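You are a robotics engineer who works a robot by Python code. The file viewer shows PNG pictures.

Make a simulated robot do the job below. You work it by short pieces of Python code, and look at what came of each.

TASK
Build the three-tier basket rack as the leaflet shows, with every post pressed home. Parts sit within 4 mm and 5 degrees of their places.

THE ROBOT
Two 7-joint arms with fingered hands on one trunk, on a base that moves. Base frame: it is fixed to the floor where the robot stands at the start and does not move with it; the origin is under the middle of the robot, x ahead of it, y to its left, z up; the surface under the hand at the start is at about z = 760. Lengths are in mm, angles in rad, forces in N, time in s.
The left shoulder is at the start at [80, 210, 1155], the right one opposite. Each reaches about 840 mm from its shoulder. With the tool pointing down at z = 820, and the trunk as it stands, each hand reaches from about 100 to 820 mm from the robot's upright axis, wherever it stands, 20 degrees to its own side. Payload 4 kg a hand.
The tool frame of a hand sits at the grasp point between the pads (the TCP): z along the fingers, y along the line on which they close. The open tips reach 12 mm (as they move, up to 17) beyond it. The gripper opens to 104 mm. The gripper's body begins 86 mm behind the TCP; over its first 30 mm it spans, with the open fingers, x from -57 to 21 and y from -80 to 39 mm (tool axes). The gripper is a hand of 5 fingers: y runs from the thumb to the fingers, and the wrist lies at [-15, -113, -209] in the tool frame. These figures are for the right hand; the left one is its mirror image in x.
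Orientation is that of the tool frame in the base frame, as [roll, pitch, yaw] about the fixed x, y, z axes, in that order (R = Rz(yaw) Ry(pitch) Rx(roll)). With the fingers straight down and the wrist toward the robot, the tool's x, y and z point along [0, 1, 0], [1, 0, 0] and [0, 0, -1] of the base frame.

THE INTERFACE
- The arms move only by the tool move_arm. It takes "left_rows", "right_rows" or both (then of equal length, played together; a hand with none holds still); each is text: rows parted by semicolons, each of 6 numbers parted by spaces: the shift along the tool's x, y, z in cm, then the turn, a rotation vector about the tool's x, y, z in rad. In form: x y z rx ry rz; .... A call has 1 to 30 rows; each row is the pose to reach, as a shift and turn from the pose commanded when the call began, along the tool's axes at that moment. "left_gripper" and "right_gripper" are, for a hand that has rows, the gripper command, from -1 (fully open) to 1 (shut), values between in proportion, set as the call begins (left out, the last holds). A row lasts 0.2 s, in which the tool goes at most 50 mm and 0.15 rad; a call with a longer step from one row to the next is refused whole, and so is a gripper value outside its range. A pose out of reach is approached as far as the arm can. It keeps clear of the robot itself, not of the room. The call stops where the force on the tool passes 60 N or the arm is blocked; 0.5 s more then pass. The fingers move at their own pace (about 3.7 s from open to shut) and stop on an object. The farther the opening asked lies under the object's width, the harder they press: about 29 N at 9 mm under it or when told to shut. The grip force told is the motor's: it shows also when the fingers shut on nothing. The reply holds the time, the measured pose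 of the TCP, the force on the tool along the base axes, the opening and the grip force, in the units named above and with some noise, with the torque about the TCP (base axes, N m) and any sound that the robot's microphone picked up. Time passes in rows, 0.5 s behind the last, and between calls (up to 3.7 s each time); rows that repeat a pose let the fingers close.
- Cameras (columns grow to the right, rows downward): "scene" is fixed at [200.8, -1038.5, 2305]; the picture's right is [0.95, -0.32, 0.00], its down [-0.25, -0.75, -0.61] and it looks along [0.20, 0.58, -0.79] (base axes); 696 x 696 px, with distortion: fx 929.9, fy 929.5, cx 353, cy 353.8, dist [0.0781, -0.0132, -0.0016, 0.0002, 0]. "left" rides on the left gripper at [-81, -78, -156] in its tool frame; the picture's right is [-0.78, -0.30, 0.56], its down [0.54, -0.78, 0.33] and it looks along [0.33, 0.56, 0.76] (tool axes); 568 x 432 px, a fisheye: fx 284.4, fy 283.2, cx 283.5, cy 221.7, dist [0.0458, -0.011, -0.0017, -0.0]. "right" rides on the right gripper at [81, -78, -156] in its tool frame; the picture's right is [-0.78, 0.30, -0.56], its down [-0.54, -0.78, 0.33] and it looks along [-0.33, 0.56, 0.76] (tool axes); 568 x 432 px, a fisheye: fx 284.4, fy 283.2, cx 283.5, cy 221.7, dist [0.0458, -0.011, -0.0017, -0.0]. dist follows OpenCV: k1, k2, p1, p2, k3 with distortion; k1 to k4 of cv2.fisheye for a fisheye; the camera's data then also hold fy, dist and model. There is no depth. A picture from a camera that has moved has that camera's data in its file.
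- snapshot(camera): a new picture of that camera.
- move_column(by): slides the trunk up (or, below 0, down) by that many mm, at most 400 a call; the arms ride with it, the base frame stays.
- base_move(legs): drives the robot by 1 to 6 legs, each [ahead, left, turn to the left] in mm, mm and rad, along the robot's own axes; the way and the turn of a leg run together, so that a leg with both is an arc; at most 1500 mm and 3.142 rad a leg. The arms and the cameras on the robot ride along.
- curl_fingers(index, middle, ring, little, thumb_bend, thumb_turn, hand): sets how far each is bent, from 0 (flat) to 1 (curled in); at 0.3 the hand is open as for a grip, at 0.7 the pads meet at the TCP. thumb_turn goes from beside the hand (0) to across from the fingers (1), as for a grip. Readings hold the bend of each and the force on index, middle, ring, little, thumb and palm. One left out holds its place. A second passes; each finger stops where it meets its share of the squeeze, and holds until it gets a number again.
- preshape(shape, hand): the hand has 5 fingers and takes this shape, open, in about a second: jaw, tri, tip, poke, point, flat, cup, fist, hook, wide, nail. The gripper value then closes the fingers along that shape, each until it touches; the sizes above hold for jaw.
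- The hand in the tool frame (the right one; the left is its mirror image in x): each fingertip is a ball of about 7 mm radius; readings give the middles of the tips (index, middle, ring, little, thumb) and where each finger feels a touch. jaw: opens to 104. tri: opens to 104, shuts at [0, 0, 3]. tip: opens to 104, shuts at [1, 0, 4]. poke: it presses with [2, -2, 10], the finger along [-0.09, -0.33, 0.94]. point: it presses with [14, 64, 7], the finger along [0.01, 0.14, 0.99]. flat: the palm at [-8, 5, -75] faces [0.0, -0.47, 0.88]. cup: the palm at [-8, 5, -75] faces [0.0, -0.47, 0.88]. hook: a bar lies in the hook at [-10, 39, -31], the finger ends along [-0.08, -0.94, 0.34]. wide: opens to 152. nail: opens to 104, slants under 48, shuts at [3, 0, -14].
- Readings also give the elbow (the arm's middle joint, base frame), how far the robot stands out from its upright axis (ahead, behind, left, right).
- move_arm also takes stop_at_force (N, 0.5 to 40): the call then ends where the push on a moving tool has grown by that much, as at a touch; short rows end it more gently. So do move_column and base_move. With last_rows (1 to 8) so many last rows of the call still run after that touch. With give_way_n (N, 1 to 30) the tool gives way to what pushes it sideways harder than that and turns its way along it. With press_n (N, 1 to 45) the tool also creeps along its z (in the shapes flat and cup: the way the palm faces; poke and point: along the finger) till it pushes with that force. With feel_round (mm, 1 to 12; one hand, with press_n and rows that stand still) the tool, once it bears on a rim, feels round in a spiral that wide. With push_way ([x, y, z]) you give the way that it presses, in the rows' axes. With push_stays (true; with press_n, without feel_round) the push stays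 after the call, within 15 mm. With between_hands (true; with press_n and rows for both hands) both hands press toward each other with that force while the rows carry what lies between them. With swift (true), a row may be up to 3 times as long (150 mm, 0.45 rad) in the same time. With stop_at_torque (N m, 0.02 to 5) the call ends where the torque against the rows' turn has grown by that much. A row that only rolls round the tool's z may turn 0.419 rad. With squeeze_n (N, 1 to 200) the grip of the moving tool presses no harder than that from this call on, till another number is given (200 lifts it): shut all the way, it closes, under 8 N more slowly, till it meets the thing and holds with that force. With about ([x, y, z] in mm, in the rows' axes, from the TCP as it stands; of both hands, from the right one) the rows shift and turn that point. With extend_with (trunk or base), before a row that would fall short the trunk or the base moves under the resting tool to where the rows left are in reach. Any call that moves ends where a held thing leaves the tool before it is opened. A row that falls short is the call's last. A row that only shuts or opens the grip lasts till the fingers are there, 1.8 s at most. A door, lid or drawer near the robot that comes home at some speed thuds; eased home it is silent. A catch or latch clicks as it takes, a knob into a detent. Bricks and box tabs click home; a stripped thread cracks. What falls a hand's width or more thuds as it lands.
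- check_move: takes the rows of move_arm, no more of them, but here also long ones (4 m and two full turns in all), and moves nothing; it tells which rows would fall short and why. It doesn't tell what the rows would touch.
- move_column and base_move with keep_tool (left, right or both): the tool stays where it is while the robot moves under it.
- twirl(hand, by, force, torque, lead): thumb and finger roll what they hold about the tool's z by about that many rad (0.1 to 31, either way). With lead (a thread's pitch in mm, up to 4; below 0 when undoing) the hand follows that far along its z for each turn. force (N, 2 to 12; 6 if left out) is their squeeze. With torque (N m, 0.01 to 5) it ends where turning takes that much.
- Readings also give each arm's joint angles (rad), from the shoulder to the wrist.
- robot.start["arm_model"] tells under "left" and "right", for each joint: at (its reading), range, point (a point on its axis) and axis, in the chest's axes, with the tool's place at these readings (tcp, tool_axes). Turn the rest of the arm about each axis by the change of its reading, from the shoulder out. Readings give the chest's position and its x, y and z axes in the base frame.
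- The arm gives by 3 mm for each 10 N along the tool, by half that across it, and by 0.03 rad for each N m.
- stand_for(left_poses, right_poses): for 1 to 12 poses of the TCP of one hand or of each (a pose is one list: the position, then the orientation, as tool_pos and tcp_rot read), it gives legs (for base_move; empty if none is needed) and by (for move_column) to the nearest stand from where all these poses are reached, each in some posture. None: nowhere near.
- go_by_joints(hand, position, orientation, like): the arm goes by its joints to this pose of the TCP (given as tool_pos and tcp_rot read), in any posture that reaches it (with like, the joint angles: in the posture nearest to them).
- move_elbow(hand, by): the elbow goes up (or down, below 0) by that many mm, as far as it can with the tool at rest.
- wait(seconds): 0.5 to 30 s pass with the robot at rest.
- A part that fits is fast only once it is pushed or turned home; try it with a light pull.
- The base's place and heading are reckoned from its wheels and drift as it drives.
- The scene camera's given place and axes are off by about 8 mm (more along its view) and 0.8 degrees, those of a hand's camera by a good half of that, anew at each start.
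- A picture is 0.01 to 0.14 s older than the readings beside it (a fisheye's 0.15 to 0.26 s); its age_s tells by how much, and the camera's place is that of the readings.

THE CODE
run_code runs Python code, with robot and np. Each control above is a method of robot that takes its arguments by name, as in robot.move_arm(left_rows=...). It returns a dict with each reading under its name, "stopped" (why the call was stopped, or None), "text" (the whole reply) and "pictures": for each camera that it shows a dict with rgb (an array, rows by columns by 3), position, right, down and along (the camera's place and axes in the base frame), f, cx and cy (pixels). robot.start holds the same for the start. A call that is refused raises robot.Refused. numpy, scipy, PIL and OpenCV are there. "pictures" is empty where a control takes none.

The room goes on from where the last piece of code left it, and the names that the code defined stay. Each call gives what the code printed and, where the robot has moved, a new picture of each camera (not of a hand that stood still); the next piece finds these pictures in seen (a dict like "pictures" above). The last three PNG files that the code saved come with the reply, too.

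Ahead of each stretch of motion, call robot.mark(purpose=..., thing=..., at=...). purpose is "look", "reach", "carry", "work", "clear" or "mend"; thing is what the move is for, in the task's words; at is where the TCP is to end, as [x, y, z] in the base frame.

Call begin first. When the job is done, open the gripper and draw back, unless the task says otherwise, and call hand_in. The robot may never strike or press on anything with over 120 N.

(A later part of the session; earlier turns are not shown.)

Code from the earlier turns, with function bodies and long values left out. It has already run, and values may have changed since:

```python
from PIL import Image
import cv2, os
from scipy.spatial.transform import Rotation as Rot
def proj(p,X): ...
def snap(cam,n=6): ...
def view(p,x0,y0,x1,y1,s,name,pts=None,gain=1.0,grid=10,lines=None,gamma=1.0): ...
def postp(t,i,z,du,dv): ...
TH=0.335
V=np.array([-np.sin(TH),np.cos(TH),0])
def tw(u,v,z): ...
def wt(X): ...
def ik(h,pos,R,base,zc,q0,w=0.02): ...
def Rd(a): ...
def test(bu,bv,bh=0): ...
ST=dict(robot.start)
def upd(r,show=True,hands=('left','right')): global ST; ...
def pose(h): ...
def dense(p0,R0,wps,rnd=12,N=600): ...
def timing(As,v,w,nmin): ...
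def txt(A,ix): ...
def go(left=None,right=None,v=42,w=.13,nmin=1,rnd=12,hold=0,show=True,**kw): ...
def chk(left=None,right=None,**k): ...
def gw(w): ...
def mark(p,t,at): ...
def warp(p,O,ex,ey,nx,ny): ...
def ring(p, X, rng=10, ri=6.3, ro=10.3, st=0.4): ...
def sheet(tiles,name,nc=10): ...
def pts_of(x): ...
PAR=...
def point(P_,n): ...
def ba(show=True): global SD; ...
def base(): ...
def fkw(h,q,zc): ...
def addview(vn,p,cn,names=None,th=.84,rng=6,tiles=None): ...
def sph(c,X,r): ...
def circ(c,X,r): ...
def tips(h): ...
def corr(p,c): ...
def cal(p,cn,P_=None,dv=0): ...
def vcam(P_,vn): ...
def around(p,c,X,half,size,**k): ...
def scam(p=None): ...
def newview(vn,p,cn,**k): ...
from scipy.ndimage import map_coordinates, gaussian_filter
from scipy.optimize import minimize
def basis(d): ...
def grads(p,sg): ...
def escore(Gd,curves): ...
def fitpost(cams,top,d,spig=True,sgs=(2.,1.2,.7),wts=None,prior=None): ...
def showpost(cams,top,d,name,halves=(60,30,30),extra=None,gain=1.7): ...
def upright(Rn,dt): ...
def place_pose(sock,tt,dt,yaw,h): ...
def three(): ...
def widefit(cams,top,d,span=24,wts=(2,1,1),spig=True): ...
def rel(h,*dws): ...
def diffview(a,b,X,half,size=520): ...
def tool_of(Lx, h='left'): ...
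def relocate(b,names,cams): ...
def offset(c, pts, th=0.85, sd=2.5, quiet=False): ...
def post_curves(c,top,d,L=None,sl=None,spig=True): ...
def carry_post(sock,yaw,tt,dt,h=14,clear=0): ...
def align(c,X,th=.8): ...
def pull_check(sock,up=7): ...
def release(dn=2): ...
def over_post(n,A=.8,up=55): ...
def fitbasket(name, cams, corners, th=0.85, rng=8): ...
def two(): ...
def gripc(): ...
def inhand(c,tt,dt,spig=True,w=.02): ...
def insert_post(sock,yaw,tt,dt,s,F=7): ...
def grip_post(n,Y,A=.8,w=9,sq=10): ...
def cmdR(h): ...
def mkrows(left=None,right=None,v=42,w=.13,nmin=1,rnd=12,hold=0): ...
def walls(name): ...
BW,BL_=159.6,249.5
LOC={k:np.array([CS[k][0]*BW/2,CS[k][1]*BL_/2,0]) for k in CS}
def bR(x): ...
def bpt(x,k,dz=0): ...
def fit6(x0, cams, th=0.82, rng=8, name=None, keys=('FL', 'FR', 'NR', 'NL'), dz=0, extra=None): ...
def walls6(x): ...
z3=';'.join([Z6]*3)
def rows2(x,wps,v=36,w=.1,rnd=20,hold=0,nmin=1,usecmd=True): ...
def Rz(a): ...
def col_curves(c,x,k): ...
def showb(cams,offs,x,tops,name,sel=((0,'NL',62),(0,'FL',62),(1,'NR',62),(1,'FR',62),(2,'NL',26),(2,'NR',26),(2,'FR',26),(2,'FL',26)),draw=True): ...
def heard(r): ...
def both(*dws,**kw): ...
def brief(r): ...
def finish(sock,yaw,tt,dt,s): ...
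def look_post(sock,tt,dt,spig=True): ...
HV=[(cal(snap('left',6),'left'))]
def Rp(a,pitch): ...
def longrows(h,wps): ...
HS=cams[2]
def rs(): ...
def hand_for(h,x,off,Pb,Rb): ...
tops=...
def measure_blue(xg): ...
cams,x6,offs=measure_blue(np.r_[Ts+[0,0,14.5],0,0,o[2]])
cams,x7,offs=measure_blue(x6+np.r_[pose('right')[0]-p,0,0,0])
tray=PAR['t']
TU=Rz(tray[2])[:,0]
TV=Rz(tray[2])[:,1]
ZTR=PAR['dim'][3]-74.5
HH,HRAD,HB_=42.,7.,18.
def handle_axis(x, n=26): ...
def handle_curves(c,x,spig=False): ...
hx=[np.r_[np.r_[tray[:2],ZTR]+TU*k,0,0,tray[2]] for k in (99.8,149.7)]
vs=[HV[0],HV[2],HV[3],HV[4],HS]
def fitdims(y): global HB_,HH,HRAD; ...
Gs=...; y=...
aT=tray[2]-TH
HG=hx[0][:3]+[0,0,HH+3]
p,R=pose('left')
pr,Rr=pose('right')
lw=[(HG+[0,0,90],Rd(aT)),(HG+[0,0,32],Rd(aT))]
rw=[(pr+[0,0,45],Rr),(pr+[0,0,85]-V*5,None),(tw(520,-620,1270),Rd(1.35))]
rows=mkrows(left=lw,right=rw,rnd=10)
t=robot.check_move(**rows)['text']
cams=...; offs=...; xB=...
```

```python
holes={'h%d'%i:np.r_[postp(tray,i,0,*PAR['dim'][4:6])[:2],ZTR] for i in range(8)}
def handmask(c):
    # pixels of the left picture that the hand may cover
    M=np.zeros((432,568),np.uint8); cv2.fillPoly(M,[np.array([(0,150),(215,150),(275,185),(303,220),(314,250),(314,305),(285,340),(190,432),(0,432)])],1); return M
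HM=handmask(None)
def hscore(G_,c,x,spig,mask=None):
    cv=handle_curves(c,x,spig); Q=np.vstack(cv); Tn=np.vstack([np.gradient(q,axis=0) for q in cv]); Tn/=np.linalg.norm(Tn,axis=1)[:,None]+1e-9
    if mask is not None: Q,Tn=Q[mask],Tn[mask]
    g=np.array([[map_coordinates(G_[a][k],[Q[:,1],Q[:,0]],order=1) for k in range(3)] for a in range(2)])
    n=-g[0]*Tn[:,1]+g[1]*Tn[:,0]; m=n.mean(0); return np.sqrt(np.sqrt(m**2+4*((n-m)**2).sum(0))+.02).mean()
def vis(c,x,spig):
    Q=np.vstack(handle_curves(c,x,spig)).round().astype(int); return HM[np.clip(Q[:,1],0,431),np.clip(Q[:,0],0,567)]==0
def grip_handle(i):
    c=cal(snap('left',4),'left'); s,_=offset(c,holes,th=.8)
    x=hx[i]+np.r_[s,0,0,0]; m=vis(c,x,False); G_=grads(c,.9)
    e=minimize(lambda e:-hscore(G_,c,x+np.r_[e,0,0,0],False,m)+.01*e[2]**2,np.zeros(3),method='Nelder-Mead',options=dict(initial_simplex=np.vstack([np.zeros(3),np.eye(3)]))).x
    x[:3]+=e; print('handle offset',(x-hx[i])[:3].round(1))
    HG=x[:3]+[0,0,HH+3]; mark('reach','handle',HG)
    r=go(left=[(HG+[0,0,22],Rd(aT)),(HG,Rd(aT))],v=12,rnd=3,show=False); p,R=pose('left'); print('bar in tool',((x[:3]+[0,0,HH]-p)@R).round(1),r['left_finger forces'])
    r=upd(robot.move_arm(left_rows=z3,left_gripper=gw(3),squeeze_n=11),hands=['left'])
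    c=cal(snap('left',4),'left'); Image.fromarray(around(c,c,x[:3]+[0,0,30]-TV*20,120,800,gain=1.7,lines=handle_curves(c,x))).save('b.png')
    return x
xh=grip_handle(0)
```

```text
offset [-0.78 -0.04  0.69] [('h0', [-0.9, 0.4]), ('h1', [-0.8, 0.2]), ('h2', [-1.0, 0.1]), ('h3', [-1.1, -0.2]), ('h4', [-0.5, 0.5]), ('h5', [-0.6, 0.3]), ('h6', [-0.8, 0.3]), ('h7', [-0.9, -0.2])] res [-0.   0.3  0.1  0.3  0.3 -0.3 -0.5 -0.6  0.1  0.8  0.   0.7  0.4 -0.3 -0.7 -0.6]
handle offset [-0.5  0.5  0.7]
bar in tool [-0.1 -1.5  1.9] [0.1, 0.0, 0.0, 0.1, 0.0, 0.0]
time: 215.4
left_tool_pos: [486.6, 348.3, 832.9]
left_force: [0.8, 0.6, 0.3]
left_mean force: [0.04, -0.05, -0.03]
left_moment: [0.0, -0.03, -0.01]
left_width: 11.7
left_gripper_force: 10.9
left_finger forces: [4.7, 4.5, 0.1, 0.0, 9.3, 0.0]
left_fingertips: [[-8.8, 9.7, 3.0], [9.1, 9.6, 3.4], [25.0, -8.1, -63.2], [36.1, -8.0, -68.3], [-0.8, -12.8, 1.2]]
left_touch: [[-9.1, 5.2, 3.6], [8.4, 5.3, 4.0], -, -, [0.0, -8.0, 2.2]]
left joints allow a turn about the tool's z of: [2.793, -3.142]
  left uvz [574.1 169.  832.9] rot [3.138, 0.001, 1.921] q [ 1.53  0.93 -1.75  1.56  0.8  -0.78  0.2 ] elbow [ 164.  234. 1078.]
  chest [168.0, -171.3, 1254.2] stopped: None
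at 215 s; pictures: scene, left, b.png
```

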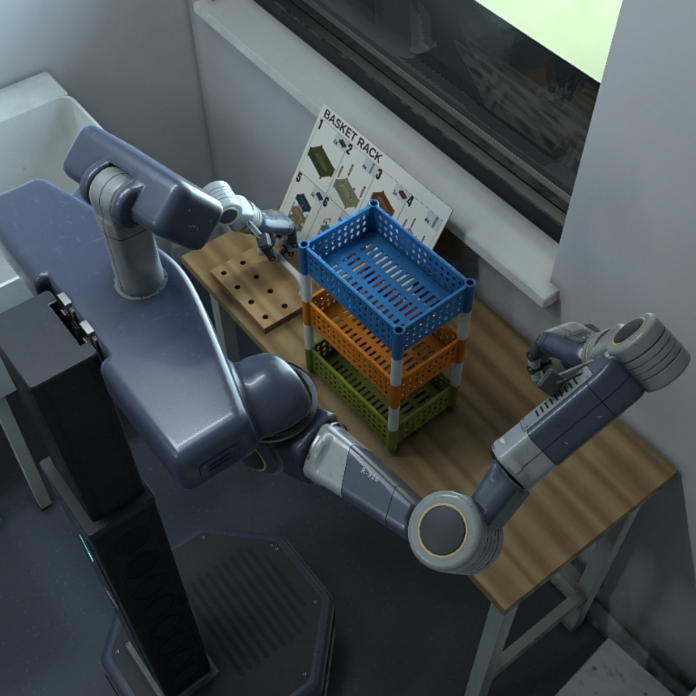

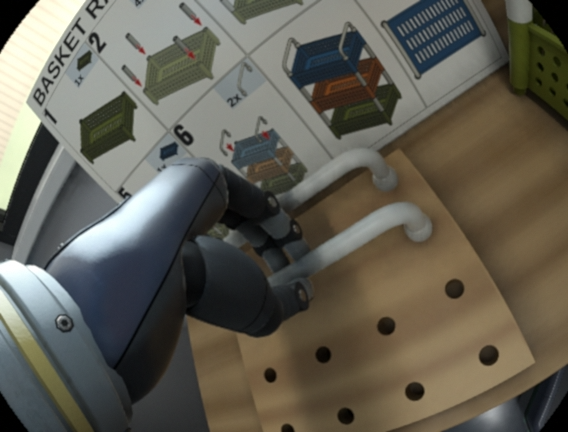

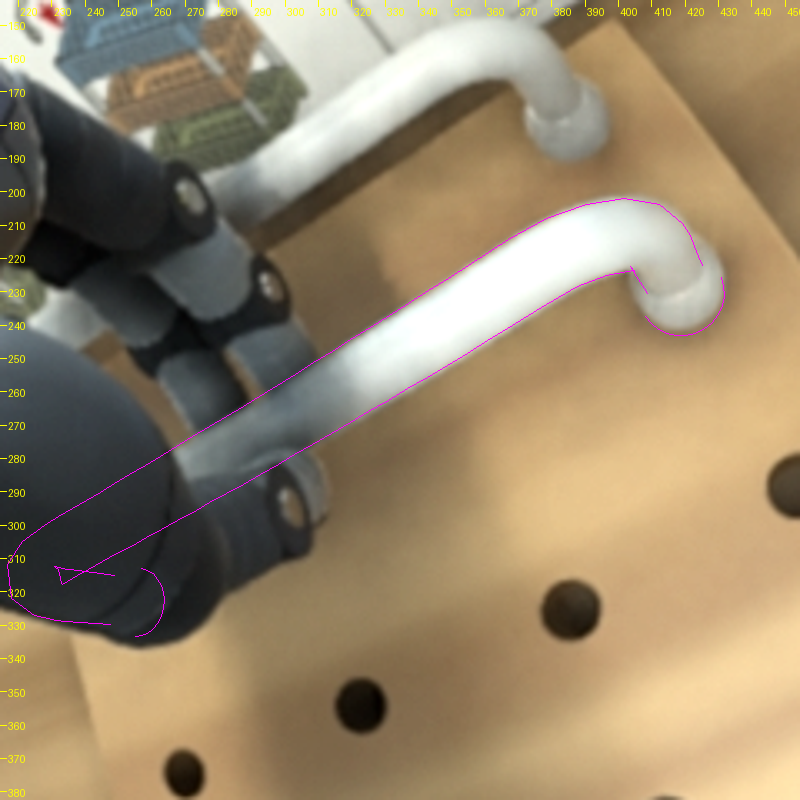

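```python
xB[3:5]=0; xB[2]=1131.3
def hseat(side): return np.r_[(bpt(xB,'F'+side)+bpt(xB,'N'+side))/2,0,0,xB[5]-np.pi/2]
def follow(x,p0,R0):
    p,R=pose('left'); dR=R@R0.T; return np.r_[p+dR@(x[:3]-p0),Rot.from_matrix(dR@bR(x)).as_euler('xyz')]
def look_handle(x,side,spig=True,name='a.png'):
    # x: handle pose by the left hand's readings. Returns it refined, and the hand's offset s
    cams=three(); socks={k:bpt(xB,k) for k in LOC}
    for i in (1,2):
        s_,Ys=offset(cams[i],socks,sd=1.5,quiet=True); cams[i]=dict(cams[i]); cams[i]['position']=cams[i]['position']-s_; print(i,s_.round(1),list(Ys))
    s0,Ys=offset(cams[0],socks,sd=1.5,th=.8); obsL={k:proj(cams[0],Y_)[0] for k,Y_ in Ys.items()}
    m=vis(cams[0],x,spig); R0_=bR(x); bar=x[:3]+HH*R0_[:,2]
    T_=np.array(ST['left_fingertips']); p,R=pose('left'); gc=p+R@((T_[0]+T_[1])/4+T_[4]/2)
    def un(e):
        Rn=R0_@Rot.from_rotvec(e[3:6]/[80,55,80]).as_matrix(); return np.r_[bar+R0_@e[:3]-HH*Rn[:,2],Rot.from_matrix(Rn).as_euler('xyz')]
    e=np.r_[np.zeros(6),-s0]
    for sg in (2.5,1.3,.7):
        Gs=[grads(c,sg if i==0 else min(sg,1.3)) for i,c in enumerate(cams)]
        def f(e):
            y=un(e); s=e[6:]; d=(y[:3]+HH*bR(y)[:,2]-gc)@bR(y)
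            return -1.5*hscore(Gs[0],cams[0],y,spig,m)-sum(hscore(G_,c,y+np.r_[s,0,0,0],spig) for c,G_ in zip(cams[1:],Gs[1:]))+.004*s@s+.004*(d[0]**2+d[2]**2)+sum(.01*((proj(cams[0],socks[k]-s)[0]-q)**2).sum() for k,q in obsL.items())
        e=minimize(f,e,method='Nelder-Mead',options=dict(initial_simplex=np.vstack([e,e+np.eye(9)*sg*.7]),maxfev=900,xatol=.05,fatol=1e-5,adaptive=True)).x
    y,s=un(e),e[6:]; yw=y+np.r_[s,0,0,0]; print('change',e[:6].round(1),'hand off',s.round(1),'angles',(y[3:]-hseat(side)[3:]).round(3))
    for k,sg_ in (('N',-1),('F',1)): print(k,'tip-socket',(yw[:3]+bR(y)@[0,sg_*BW/2,-12]-socks[k+side]).round(1))
    T2=[]
    for c,h,k in zip(cams,(115,62,58),(0,1,1)):
        T2.append(around(c,c,y[:3]+[0,0,12]-(1-k)*25*bR(y)[:,1],h,560,gain=1.8,grid=0,lines=handle_curves(c,y+np.r_[s*k,0,0,0],spig)+[circ(c,socks[a+side]-s*(1-k),6.3) for a in 'NF' if spig]))
    Image.fromarray(np.hstack(T2)).save(name)
    return y,s
def carry_handle(xh,side):
    p,R=pose('left'); hs=hseat(side); Pn,Rn=hand_for('left',xh,np.zeros(3),hs[:3]+[0,0,30],bR(hs))
    zt=Pn[2]+22
    lw=[(p+[0,0,95],R),(np.r_[p[:2],zt],None),(np.r_[Pn[:2],zt],Rn),(Pn,Rn)]
    rows=mkrows(left=lw,v=38,rnd=14); t=robot.check_move(**rows)['text']; print(t[:200])
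    assert t.startswith('every row')
    mark('carry','handle',Pn-[0,0,30]); upd(robot.move_arm(**rows),hands=['left'])
    return follow(xh,p,R)
xh=carry_handle(xh,'R'); xh,s=look_handle(xh,'R')
```

```text
every row is in reach
left fingertips at the last pose, as now bent (base frame): [[638.0, -130.0, 1213.0], [654.0, -124.0, 1213.0], [662.0, -101.0, 1279.0], [673.0, -97.0, 1284.0], [637.0, -106.0, 12
time: 222.0
left_tool_pos: [643.0, -116.7, 1215.0]
left_force: [0.4, 0.1, -0.3]
left_moment: [0.02, 0.02, 0.0]
left_width: 11.6
left_gripper_force: 10.9
left_finger forces: [4.4, 4.6, 0.1, 0.0, 9.1, 0.0]
left_fingertips: [[-7.4, 10.6, 4.0], [9.1, 9.6, 3.4], [24.7, -4.8, -65.1], [37.2, -5.1, -71.3], [-0.8, -12.8, 1.2]]
left_touch: [[-7.8, 4.4, 2.7], [8.8, 5.2, 2.7], -, -, [-0.5, -7.9, 1.9]]
left joints allow a turn about the tool's z of: [0.873, -0.698]
  left uvz [ 568.9 -321.6 1215. ] rot [-3.141, -0.003, 0.385] q [ 0.1   1.76 -1.19  1.18  1.85 -1.4  -0.39] elbow [ 466.   49. 1301.]
  chest [168.6, -172.9, 1254.9] stopped: None
1 [1.  0.5 1.1] ['FR', 'NR']
2 [ 0.2 -0.5 -0.4] ['FR', 'NR', 'NL']
change [-0.8 -1.8 -0.6  1.5 -0.6  2. ] hand off [-0.4  0.  -0.3] angles [ 0.023 -0.008  0.031]
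N tip-socket [-0.2 -1.3 15.2]
F tip-socket [-2.1  3.3 18.9]
at 222 s; pictures: scene, left, a.png
```

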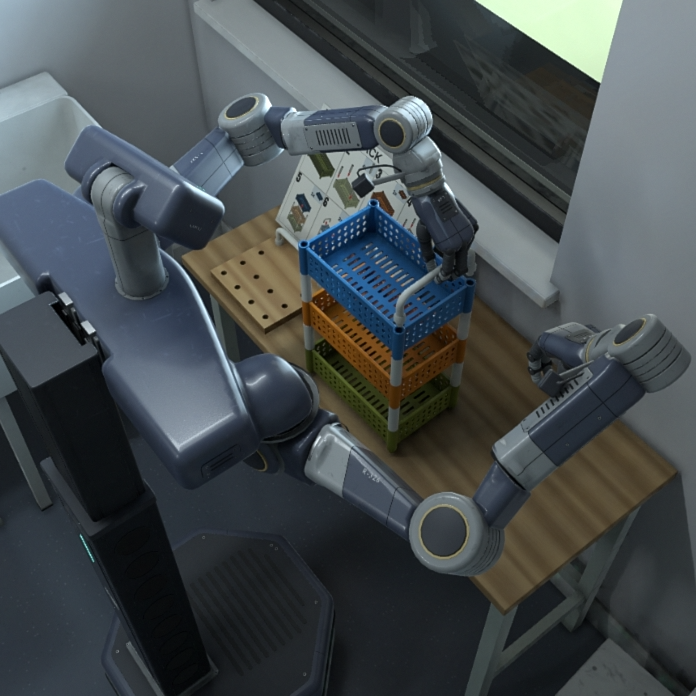

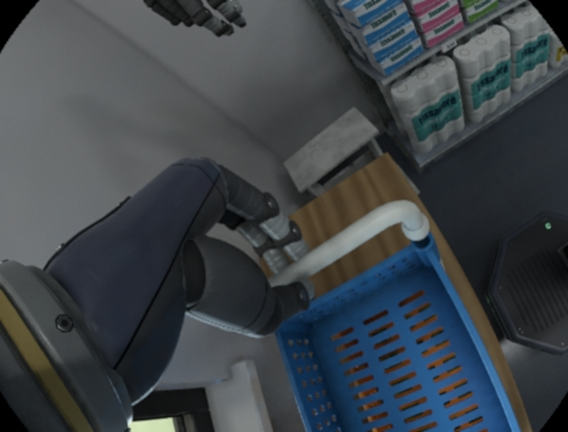

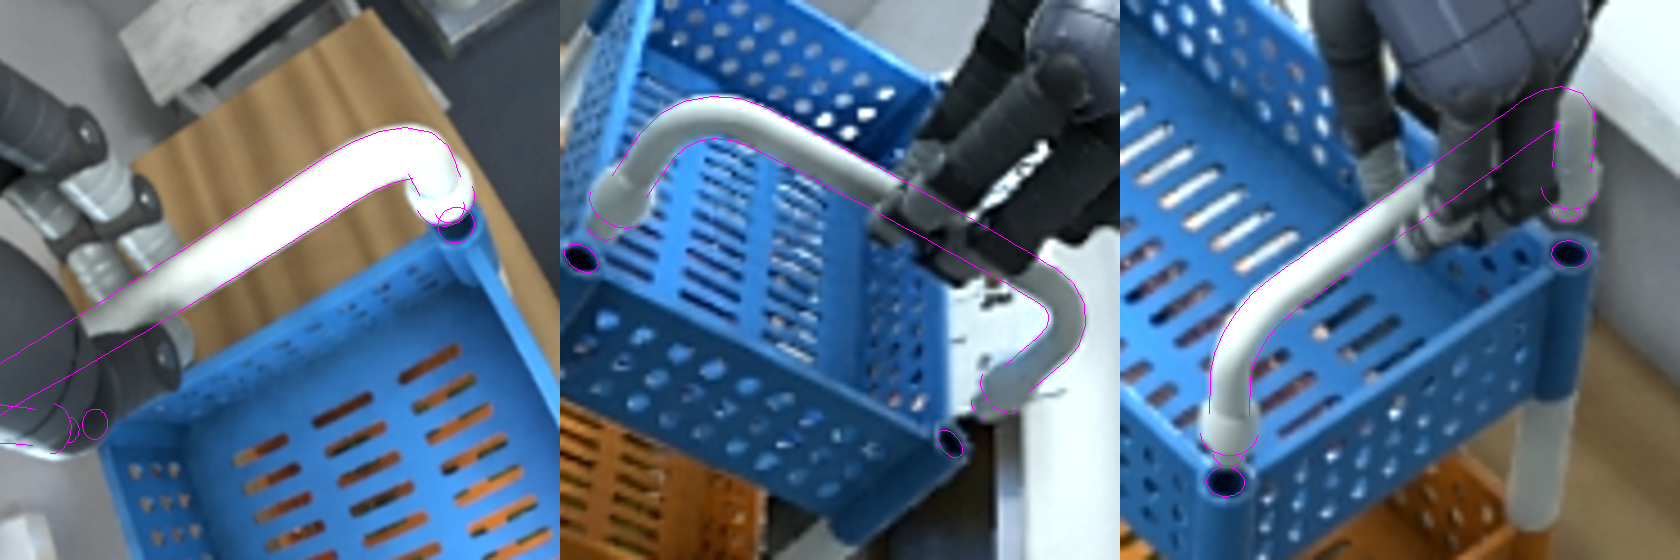

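```python
def approach_handle(xh,s,side,h=15.5,k=1.):
    p,R=pose('left'); hs=hseat(side); ang=xh[3:]+k*(hs[3:]-xh[3:])
    Pn,Rn=hand_for('left',xh,np.zeros(3),hs[:3]-s+[0,0,h],bR(np.r_[0,0,0,ang])); mark('carry','handle',Pn-[0,0,h])
    r=go(left=[(Pn,Rn)],v=7,w=.03,show=False); print(r['left_force'],r['left_finger forces'])
    return look_handle(follow(xh,p,R),side)
xh,s=approach_handle(xh,s,'R',k=.7)
cams=three()
Image.fromarray(np.hstack([around(cams[i],cams[i],bpt(xB,k)+[0,0,10],h,400,gain=1.6,grid=0) for i,k,h in ((1,'NR',20),(1,'FR',20),(2,'NR',16),(2,'FR',16))])).save('b.png')
```

```text
[0.8, -0.3, 0.6] [4.3, 4.7, 0.0, 0.1, 9.2, 0.1]
1 [0. 0. 0.] []
2 [ 0.1 -0.4 -0.3] ['FL', 'NL']
change [ 0.3  1.4  1.1 -0.1  0.8 -1.4] hand off [-1.3 -1.   1.1] angles [ 0.009  0.014 -0.009]
N tip-socket [-0.8  0.5  5.4]
F tip-socket [-0.3 -0.8  6.9]
at 223 s; pictures: scene, left, a.png, b.png
```

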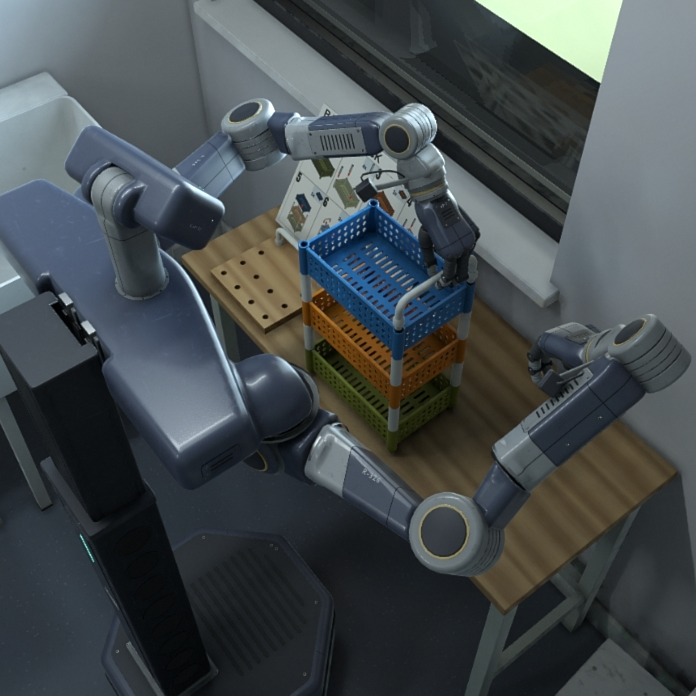

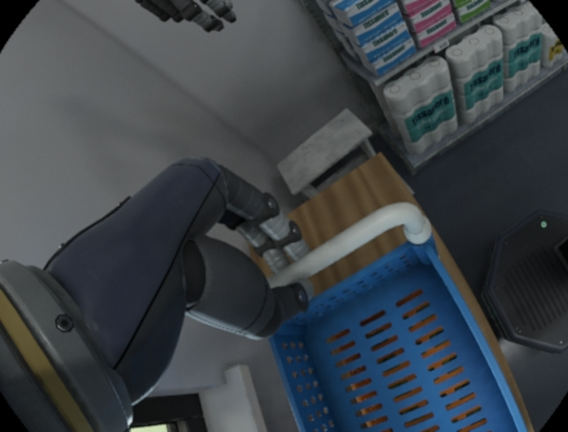

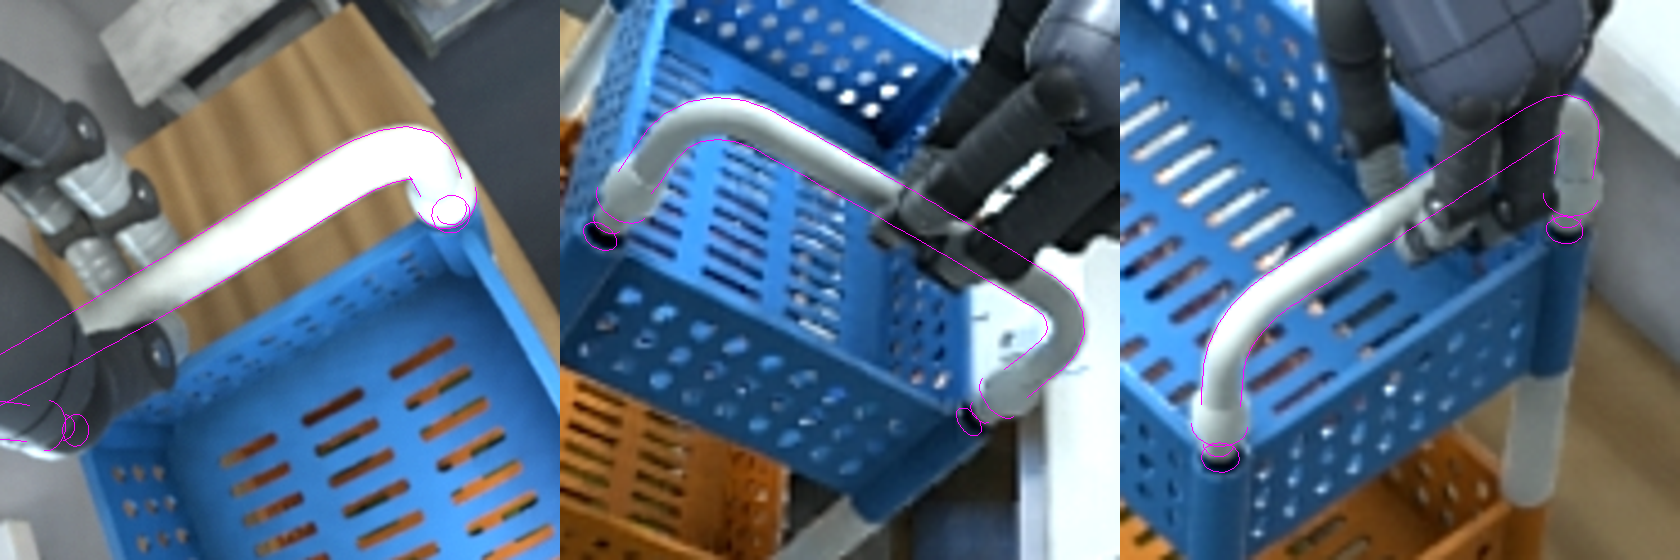

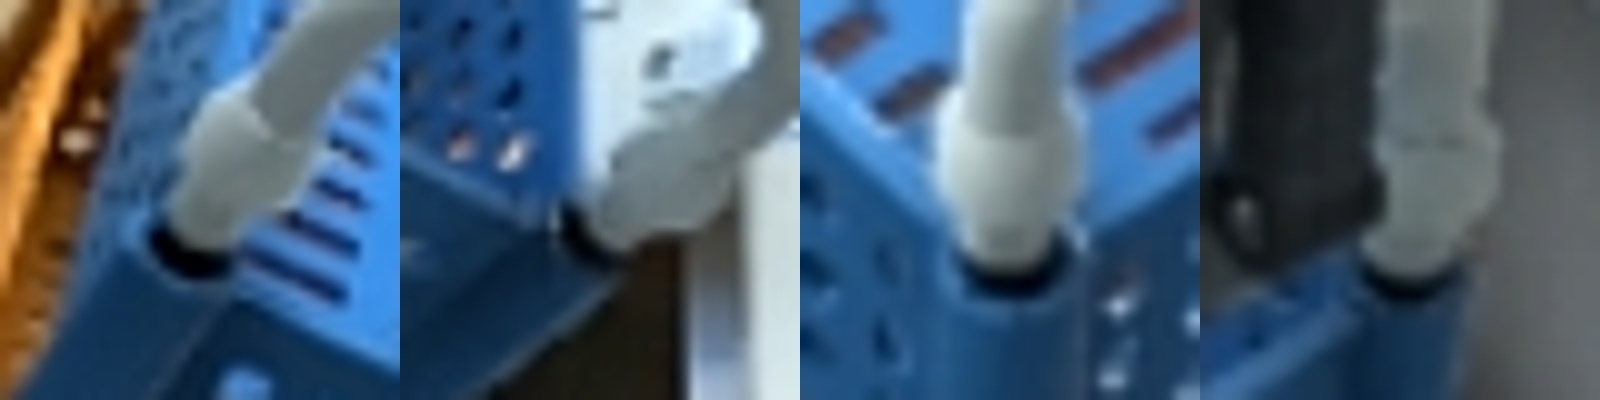

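```python
def seat_handle(xh,s,side):
    p,R=pose('left'); hs=hseat(side); e=hs[:3]-(xh[:3]+s-12*bR(xh)[:,2])-[0,0,12]; n=int((-e[2]+5)/3.2)+1
    mark('work','handle',p+e)
    r=upd(robot.move_arm(left_rows=rel('left',*[(e[0],e[1],(e[2]-5)*(i+1)/n) for i in range(n)]),stop_at_force=10),hands=['left'])
    y,s=look_handle(follow(xh,p,R),side,spig=False)
    cams=three(); Image.fromarray(np.hstack([around(cams[i],cams[i],bpt(xB,k+side)+[0,0,5],h,400,gain=1.6,grid=0) for i,k,h in ((1,'N',20),(1,'F',20),(2,'N',16),(2,'F',16))])).save('b.png')
    return y,s
xh,s=seat_handle(xh,s,'R')
```

```text
time: 225.2
left_tool_pos: [645.5, -118.8, 1184.1]
left_force: [1.6, -0.3, 7.6]
left_moment: [0.0, -0.01, 0.02]
left_width: 12.0
left_gripper_force: 11.1
left_finger forces: [5.0, 4.9, 0.0, 0.0, 9.5, 0.0]
left_fingertips: [[-7.4, 10.6, 4.0], [9.1, 9.6, 3.4], [24.7, -4.8, -65.1], [37.2, -5.1, -71.3], [-0.8, -12.8, 1.2]]
left_touch: [[-7.9, 4.9, 1.6], [9.1, 5.2, 2.0], -, -, [0.4, -8.3, 0.6]]
left joints allow a turn about the tool's z of: [1.047, -1.047]
  left uvz [ 570.6 -324.4 1184.1] rot [-3.137, 0.013, 0.364] q [ 0.1   1.69 -1.21  1.19  1.83 -1.37 -0.42] elbow [ 470.   47. 1281.]
  chest [168.5, -173.3, 1253.7] stopped: None
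1 [0. 0. 0.] []
2 [ 0.1 -0.4 -0.4] ['NL']
change [ 0.5 -0.9 -0.  -0.3 -0.4  0.7] hand off [-0.5  2.1 -0.6] angles [0.003 0.004 0.002]
N tip-socket [  0.6   0.6 -13.3]
F tip-socket [  0.5   0.8 -12.8]
at 225 s; pictures: scene, left, a.png, b.png
```

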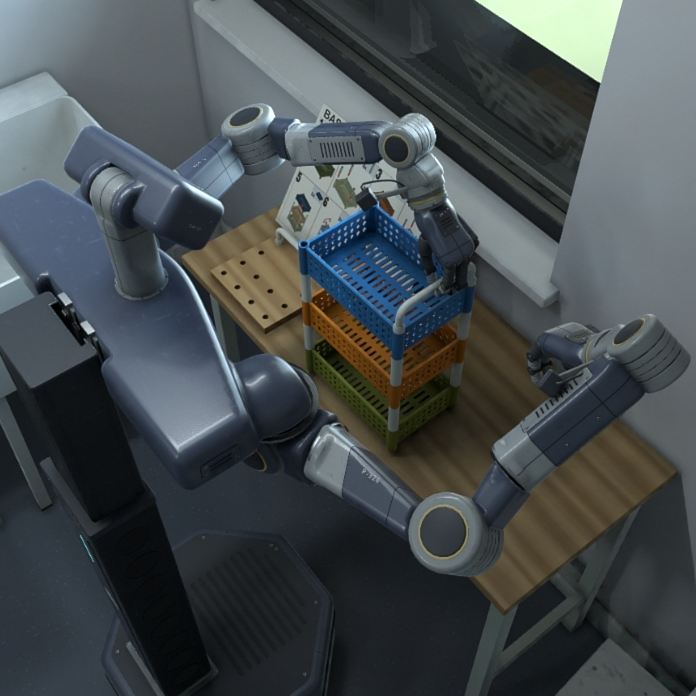

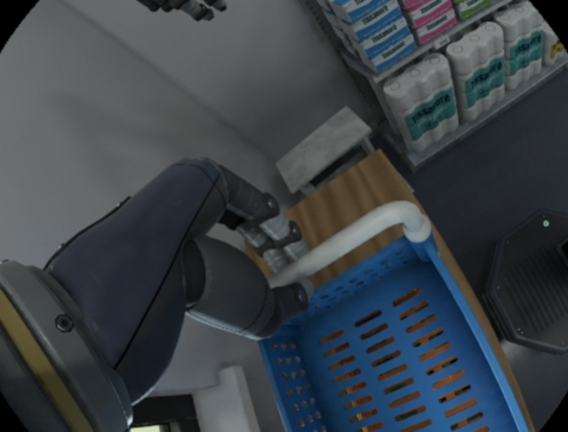

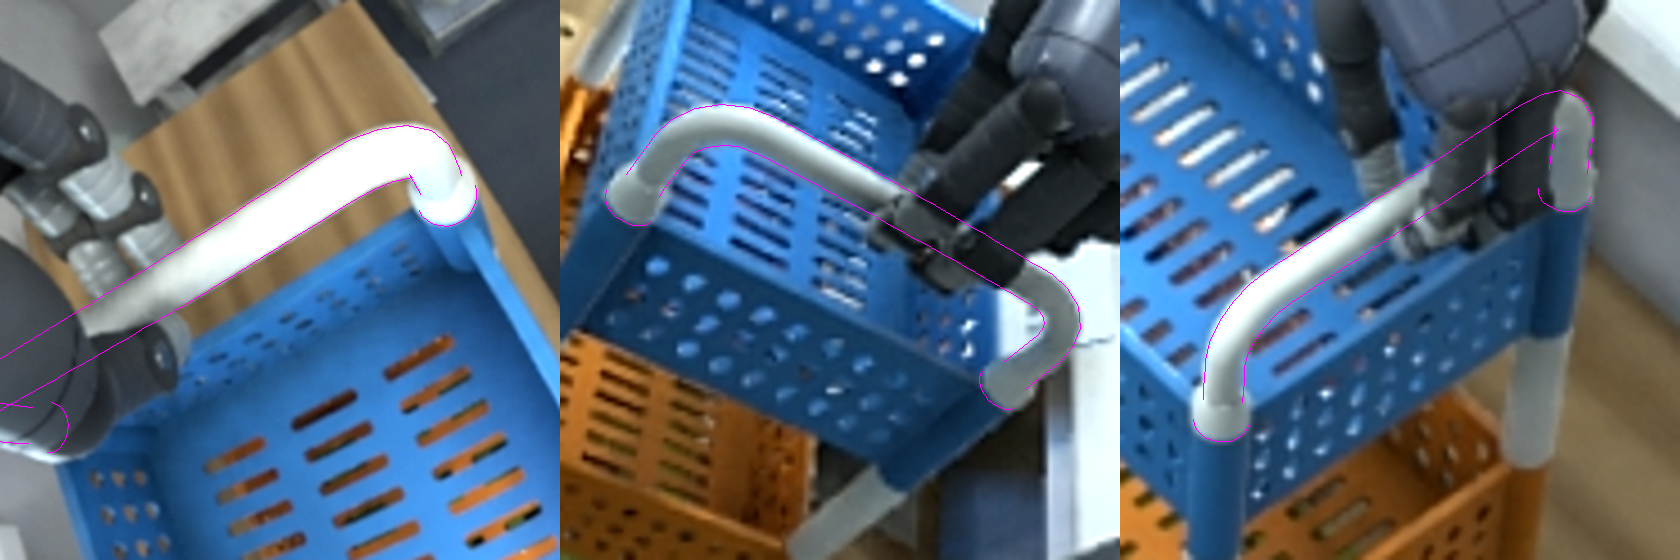

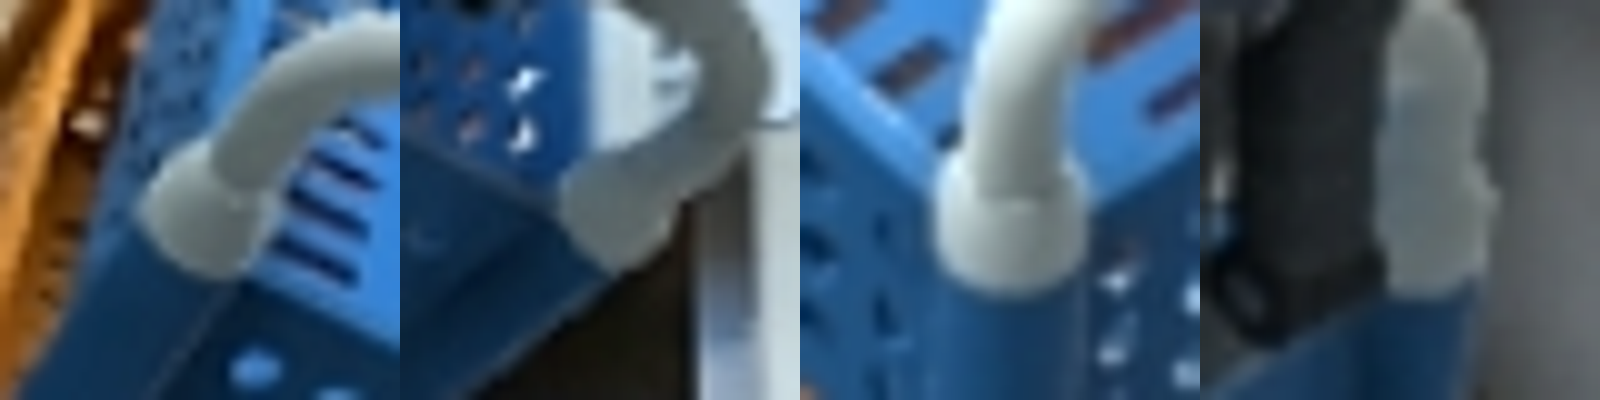

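```python
p,R=pose('left'); mark('work','handle',p-[0,0,1])
r=upd(robot.move_arm(left_rows=rel('left',*[(0,0,-z) for z in (.5,1.5,3,4.5,5.5,5.5,5.5)]),squeeze_n=20),hands=['left'])
xh2,s2=look_handle(xh,'R',spig=False)
```

```text
time: 227.1
left_tool_pos: [644.3, -118.8, 1174.1]
left_force: [-0.9, 0.1, 0.0]
left_mean force: [-0.2, -0.09, 0.1]
left_moment: [-0.03, -0.03, 0.0]
left_width: 2.8
left_gripper_force: 0.1
left_finger forces: [0.1, 0.0, 0.0, 0.0, 0.0, 0.0]
left_fingertips: [[-8.4, 4.6, 3.1], [8.8, 3.6, 1.8], [24.7, -4.8, -65.1], [37.2, -5.1, -71.3], [0.1, -4.6, 0.9]]
left joints allow a turn about the tool's z of: [1.047, -1.047]
  left uvz [ 569.4 -324.  1174.1] rot [-3.132, 0.018, 0.363] q [ 0.1   1.67 -1.22  1.2   1.81 -1.36 -0.42] elbow [ 472.   49. 1280.]
  chest [170.2, -172.9, 1255.3] stopped: None
1 [0. 0. 0.] []
2 [ 0.1 -0.5 -0.4] ['NL']
change [ 4.5  2.1 -4.3 -6.2  1.5 -4.3] hand off [-2.5  3.   2.5] angles [-0.075  0.029 -0.053]
N tip-socket [-4.3  2.  -8.1]
F tip-socket [ -1.9  -5.8 -20.1]
at 227 s; pictures: scene, left, a.png
```

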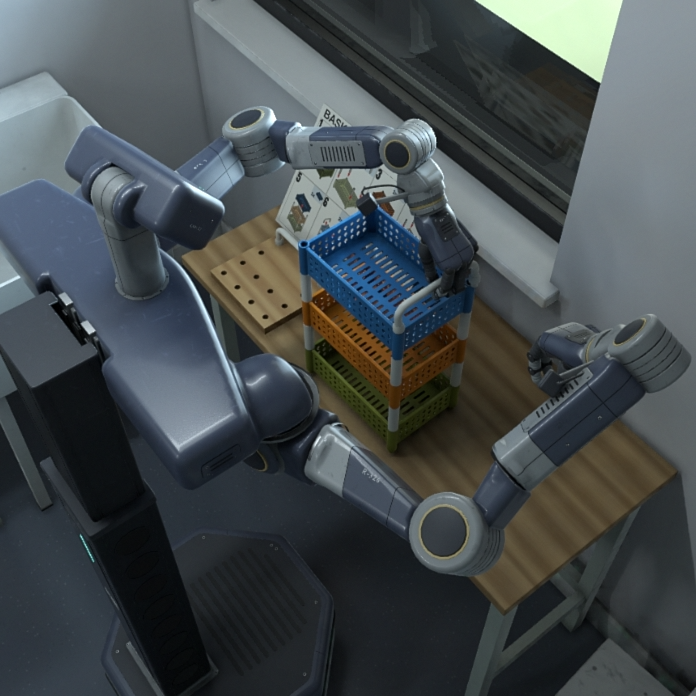

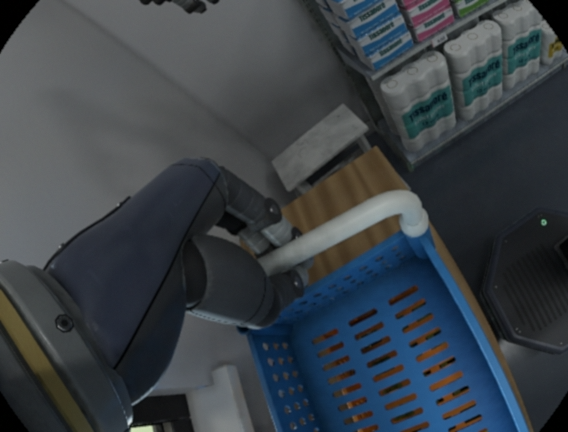

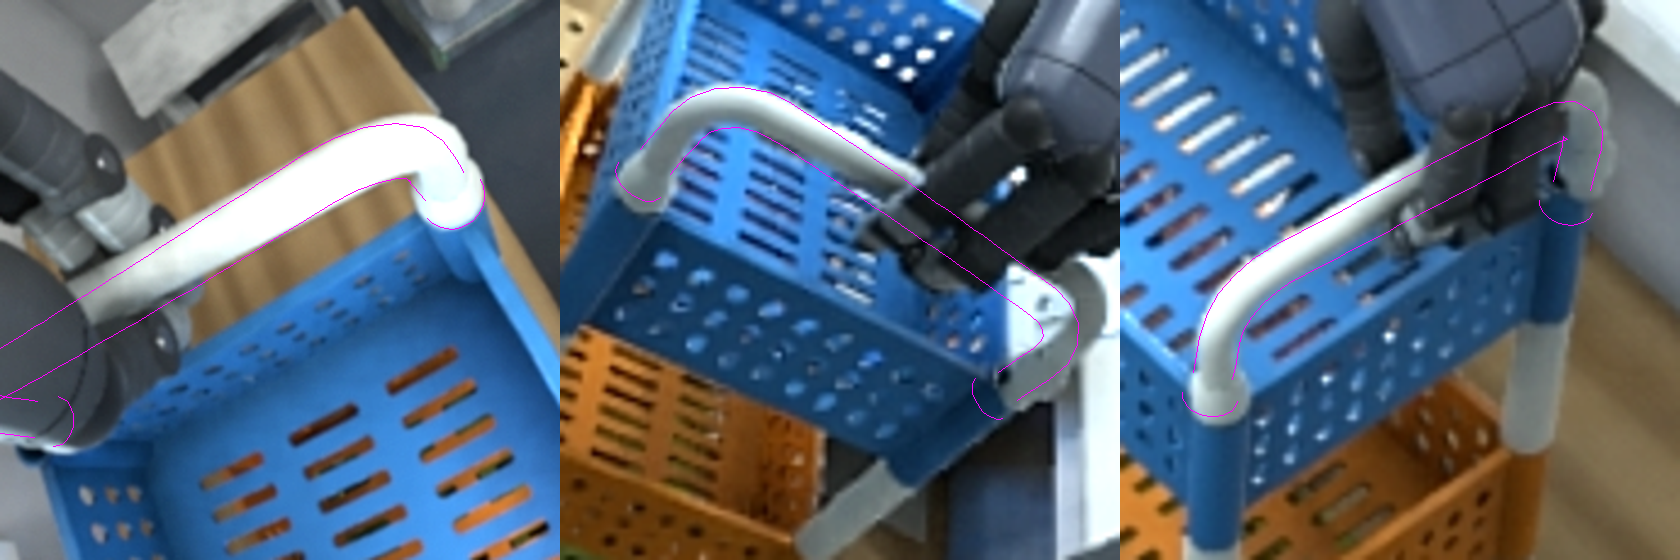

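```python
cams=three()
Image.fromarray(np.hstack([around(cams[i],cams[i],bpt(xB,k+'R')+[0,0,15],h,450,gain=1.6,grid=10) for i,k,h in ((1,'N',25),(1,'F',25),(2,'N',20),(2,'F',20))])).save('b.png')
view(cams[0],200,160,460,380,4,'c.png',gain=1.6,grid=20)
hs=hseat('R'); xg=hs.copy(); xg[5]-=.075; xg[3]=.07; xg[:3]=bpt(xB,'NR')+[0,0,1]+bR(xg)[:,1]*BW/2
xh2,s2=look_handle(xg,'R',spig=True)
```

```text
1 [0. 0. 0.] []
2 [ 0.1 -0.5 -0.4] ['NL']
change [ -6.1   7.4 -15.2 -16.4   5.    9.7] hand off [-2.2  3.8  1.9] angles [-0.13   0.094  0.043]
N tip-socket [-5.2  3.6 -7.1]
F tip-socket [ -9.9  11.1 -27.8]
at 227 s; pictures: b.png, c.png, a.png
```

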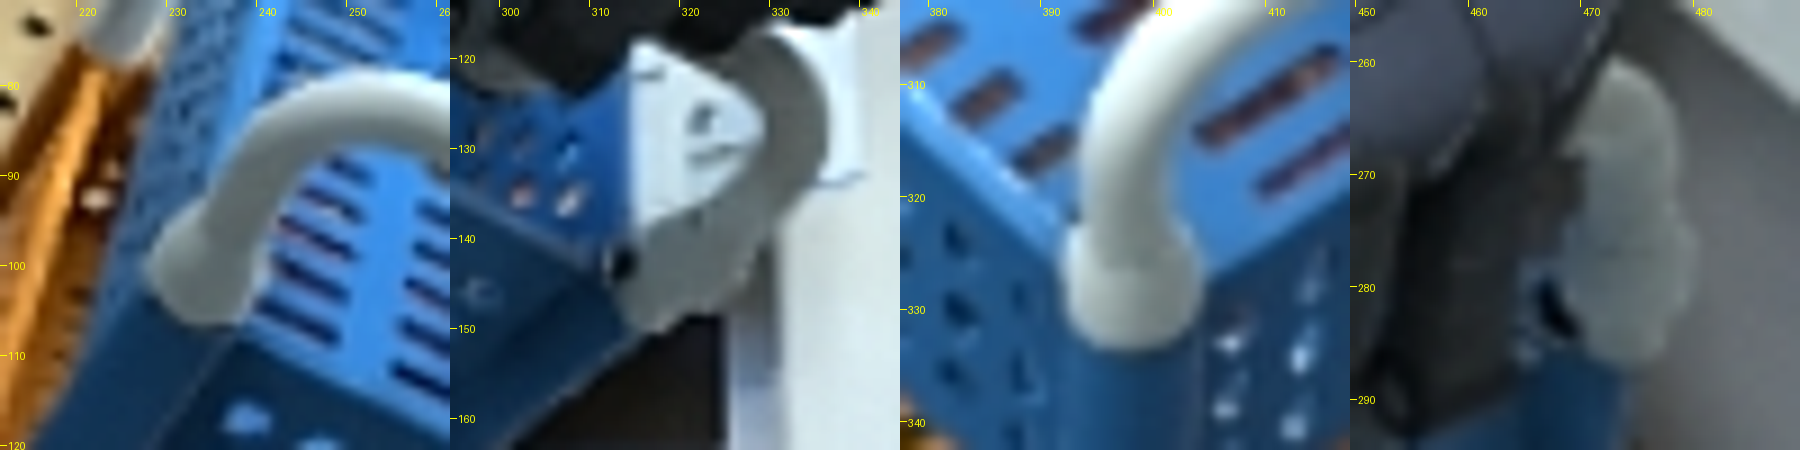

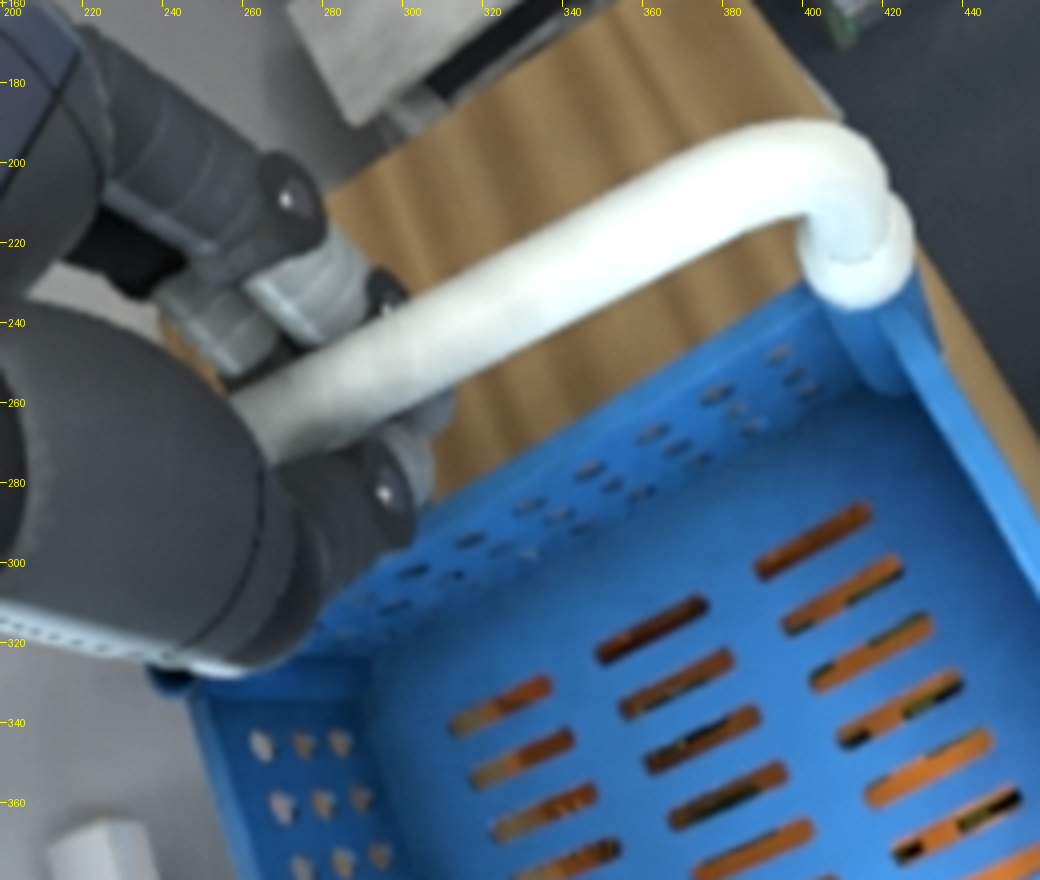

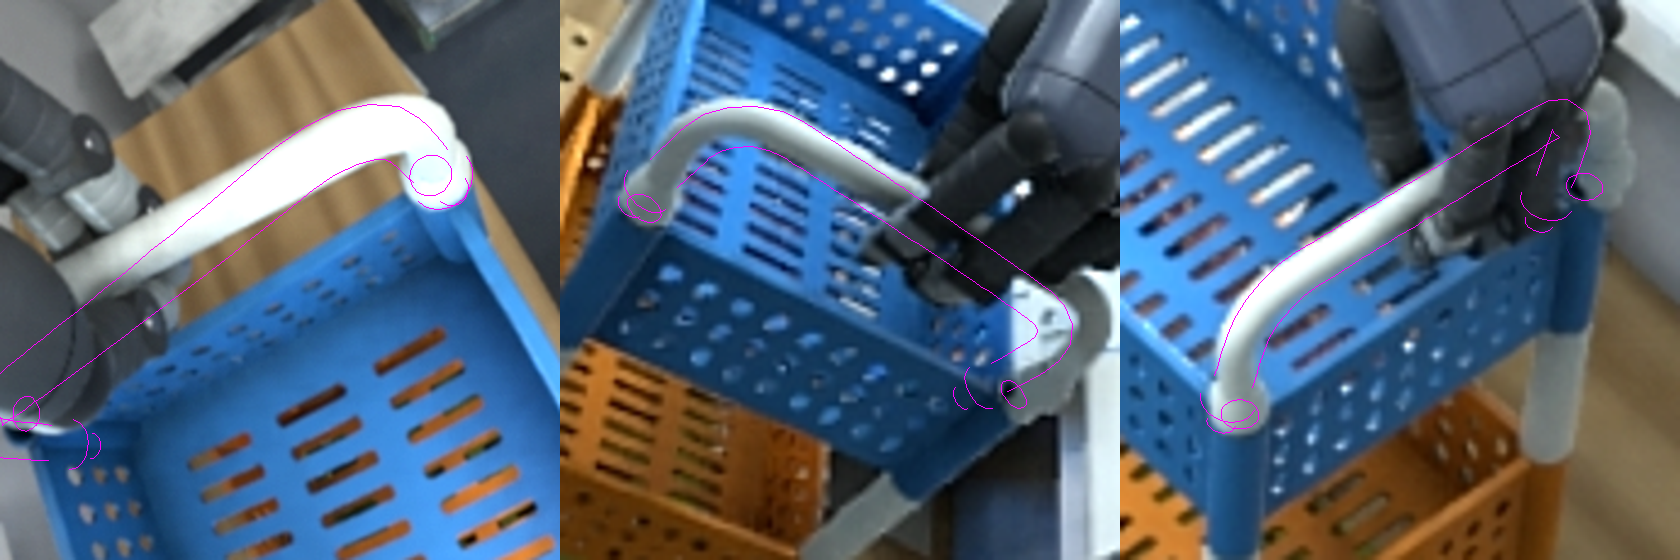

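```python
import inspect
def look_handle(x,side,spig=True,name='a.png',held=True):
    cams=three(); socks={k:bpt(xB,k) for k in LOC}
    for i in (1,2):
        s_,Ys=offset(cams[i],socks,sd=1.5,quiet=True)
        if not Ys: s_=LASTOFF[i]
        LASTOFF[i]=s_; cams[i]=dict(cams[i]); cams[i]['position']=cams[i]['position']-s_
    s0,Ys=offset(cams[0],socks,sd=1.5,th=.8); obsL={k:proj(cams[0],Y_)[0] for k,Y_ in Ys.items()}
    m=vis(cams[0],x,spig); R0_=bR(x); bar=x[:3]+HH*R0_[:,2]
    T_=np.array(ST['left_fingertips']); p,R=pose('left'); gc=p+R@((T_[0]+T_[1])/4+T_[4]/2)
    def un(e):
        Rn=R0_@Rot.from_rotvec(e[3:6]/[80,55,80]).as_matrix(); return np.r_[bar+R0_@e[:3]-HH*Rn[:,2],Rot.from_matrix(Rn).as_euler('xyz')]
    e=np.r_[np.zeros(6),-s0]
    for sg in (2.,1.2,.7):
        Gs=[grads(c,sg if i==0 else min(sg,1.2)) for i,c in enumerate(cams)]
        def f(e):
            y=un(e); s=e[6:]; d=(y[:3]+HH*bR(y)[:,2]-gc)@bR(y)
            return -1.5*hscore(Gs[0],cams[0],y,spig,m)-sum(hscore(G_,c,y+np.r_[s,0,0,0],spig) for c,G_ in zip(cams[1:],Gs[1:]))+.004*s@s+held*.004*(d[0]**2+d[2]**2)+sum(.01*((proj(cams[0],socks[k]-s)[0]-q)**2).sum() for k,q in obsL.items())
        e=minimize(f,e,method='Nelder-Mead',options=dict(initial_simplex=np.vstack([e,e+np.eye(9)*sg*.7]),maxfev=900,xatol=.05,fatol=1e-5,adaptive=True)).x
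    y,s=un(e),e[6:]; yw=y+np.r_[s,0,0,0]; print('change',e[:6].round(1),'hand off',s.round(1),'angles',(y[3:]-hseat(side)[3:]).round(3),'bar in tool',((y[:3]+HH*bR(y)[:,2]-p)@R).round(1))
    for k,sg_ in (('N',-1),('F',1)): print(k,'tip-socket',(yw[:3]+bR(y)@[0,sg_*BW/2,-12]-socks[k+side]).round(1))
    T2=[]
    for c,h,k in zip(cams,(115,62,58),(0,1,1)):
        T2.append(around(c,c,y[:3]+[0,0,12]-(1-k)*25*bR(y)[:,1],h,560,gain=1.6,grid=0,lines=handle_curves(c,y+np.r_[s*k,0,0,0],spig)+[circ(c,socks[a+side]-s*(1-k),6.3) for a in 'NF' if spig]))
    Image.fromarray(np.hstack(T2)).save(name)
    Image.fromarray(np.hstack([around(cams[i],cams[i],bpt(xB,k+side)+[0,0,8],h,400,gain=1.6,grid=0) for i,k,h in ((1,'N',20),(1,'F',20),(2,'N',16),(2,'F',16))])).save('b.png')
    return y,s
LASTOFF={1:np.array([1,.5,1.1]),2:np.array([.1,-.4,-.4])}
xg=hs.copy(); xg[5]-=.055; xg[3]=.07; xg[:3]=bpt(xB,'NR')+[0,0,1]+bR(xg)[:,1]*BW/2
xh2,s2=look_handle(xg,'R',held=False)
```

```text
change [-0.1 -0.   0.2 -0.2 -0.4 -0.1] hand off [-0.3  1.  -0.7] angles [ 0.067 -0.007 -0.056] bar in tool [ -4.8   0.8 -15.7]
N tip-socket [  0.3   1.  -11.3]
F tip-socket [ 3.  -7.5 -0.6]
at 227 s; pictures: a.png, b.png
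```

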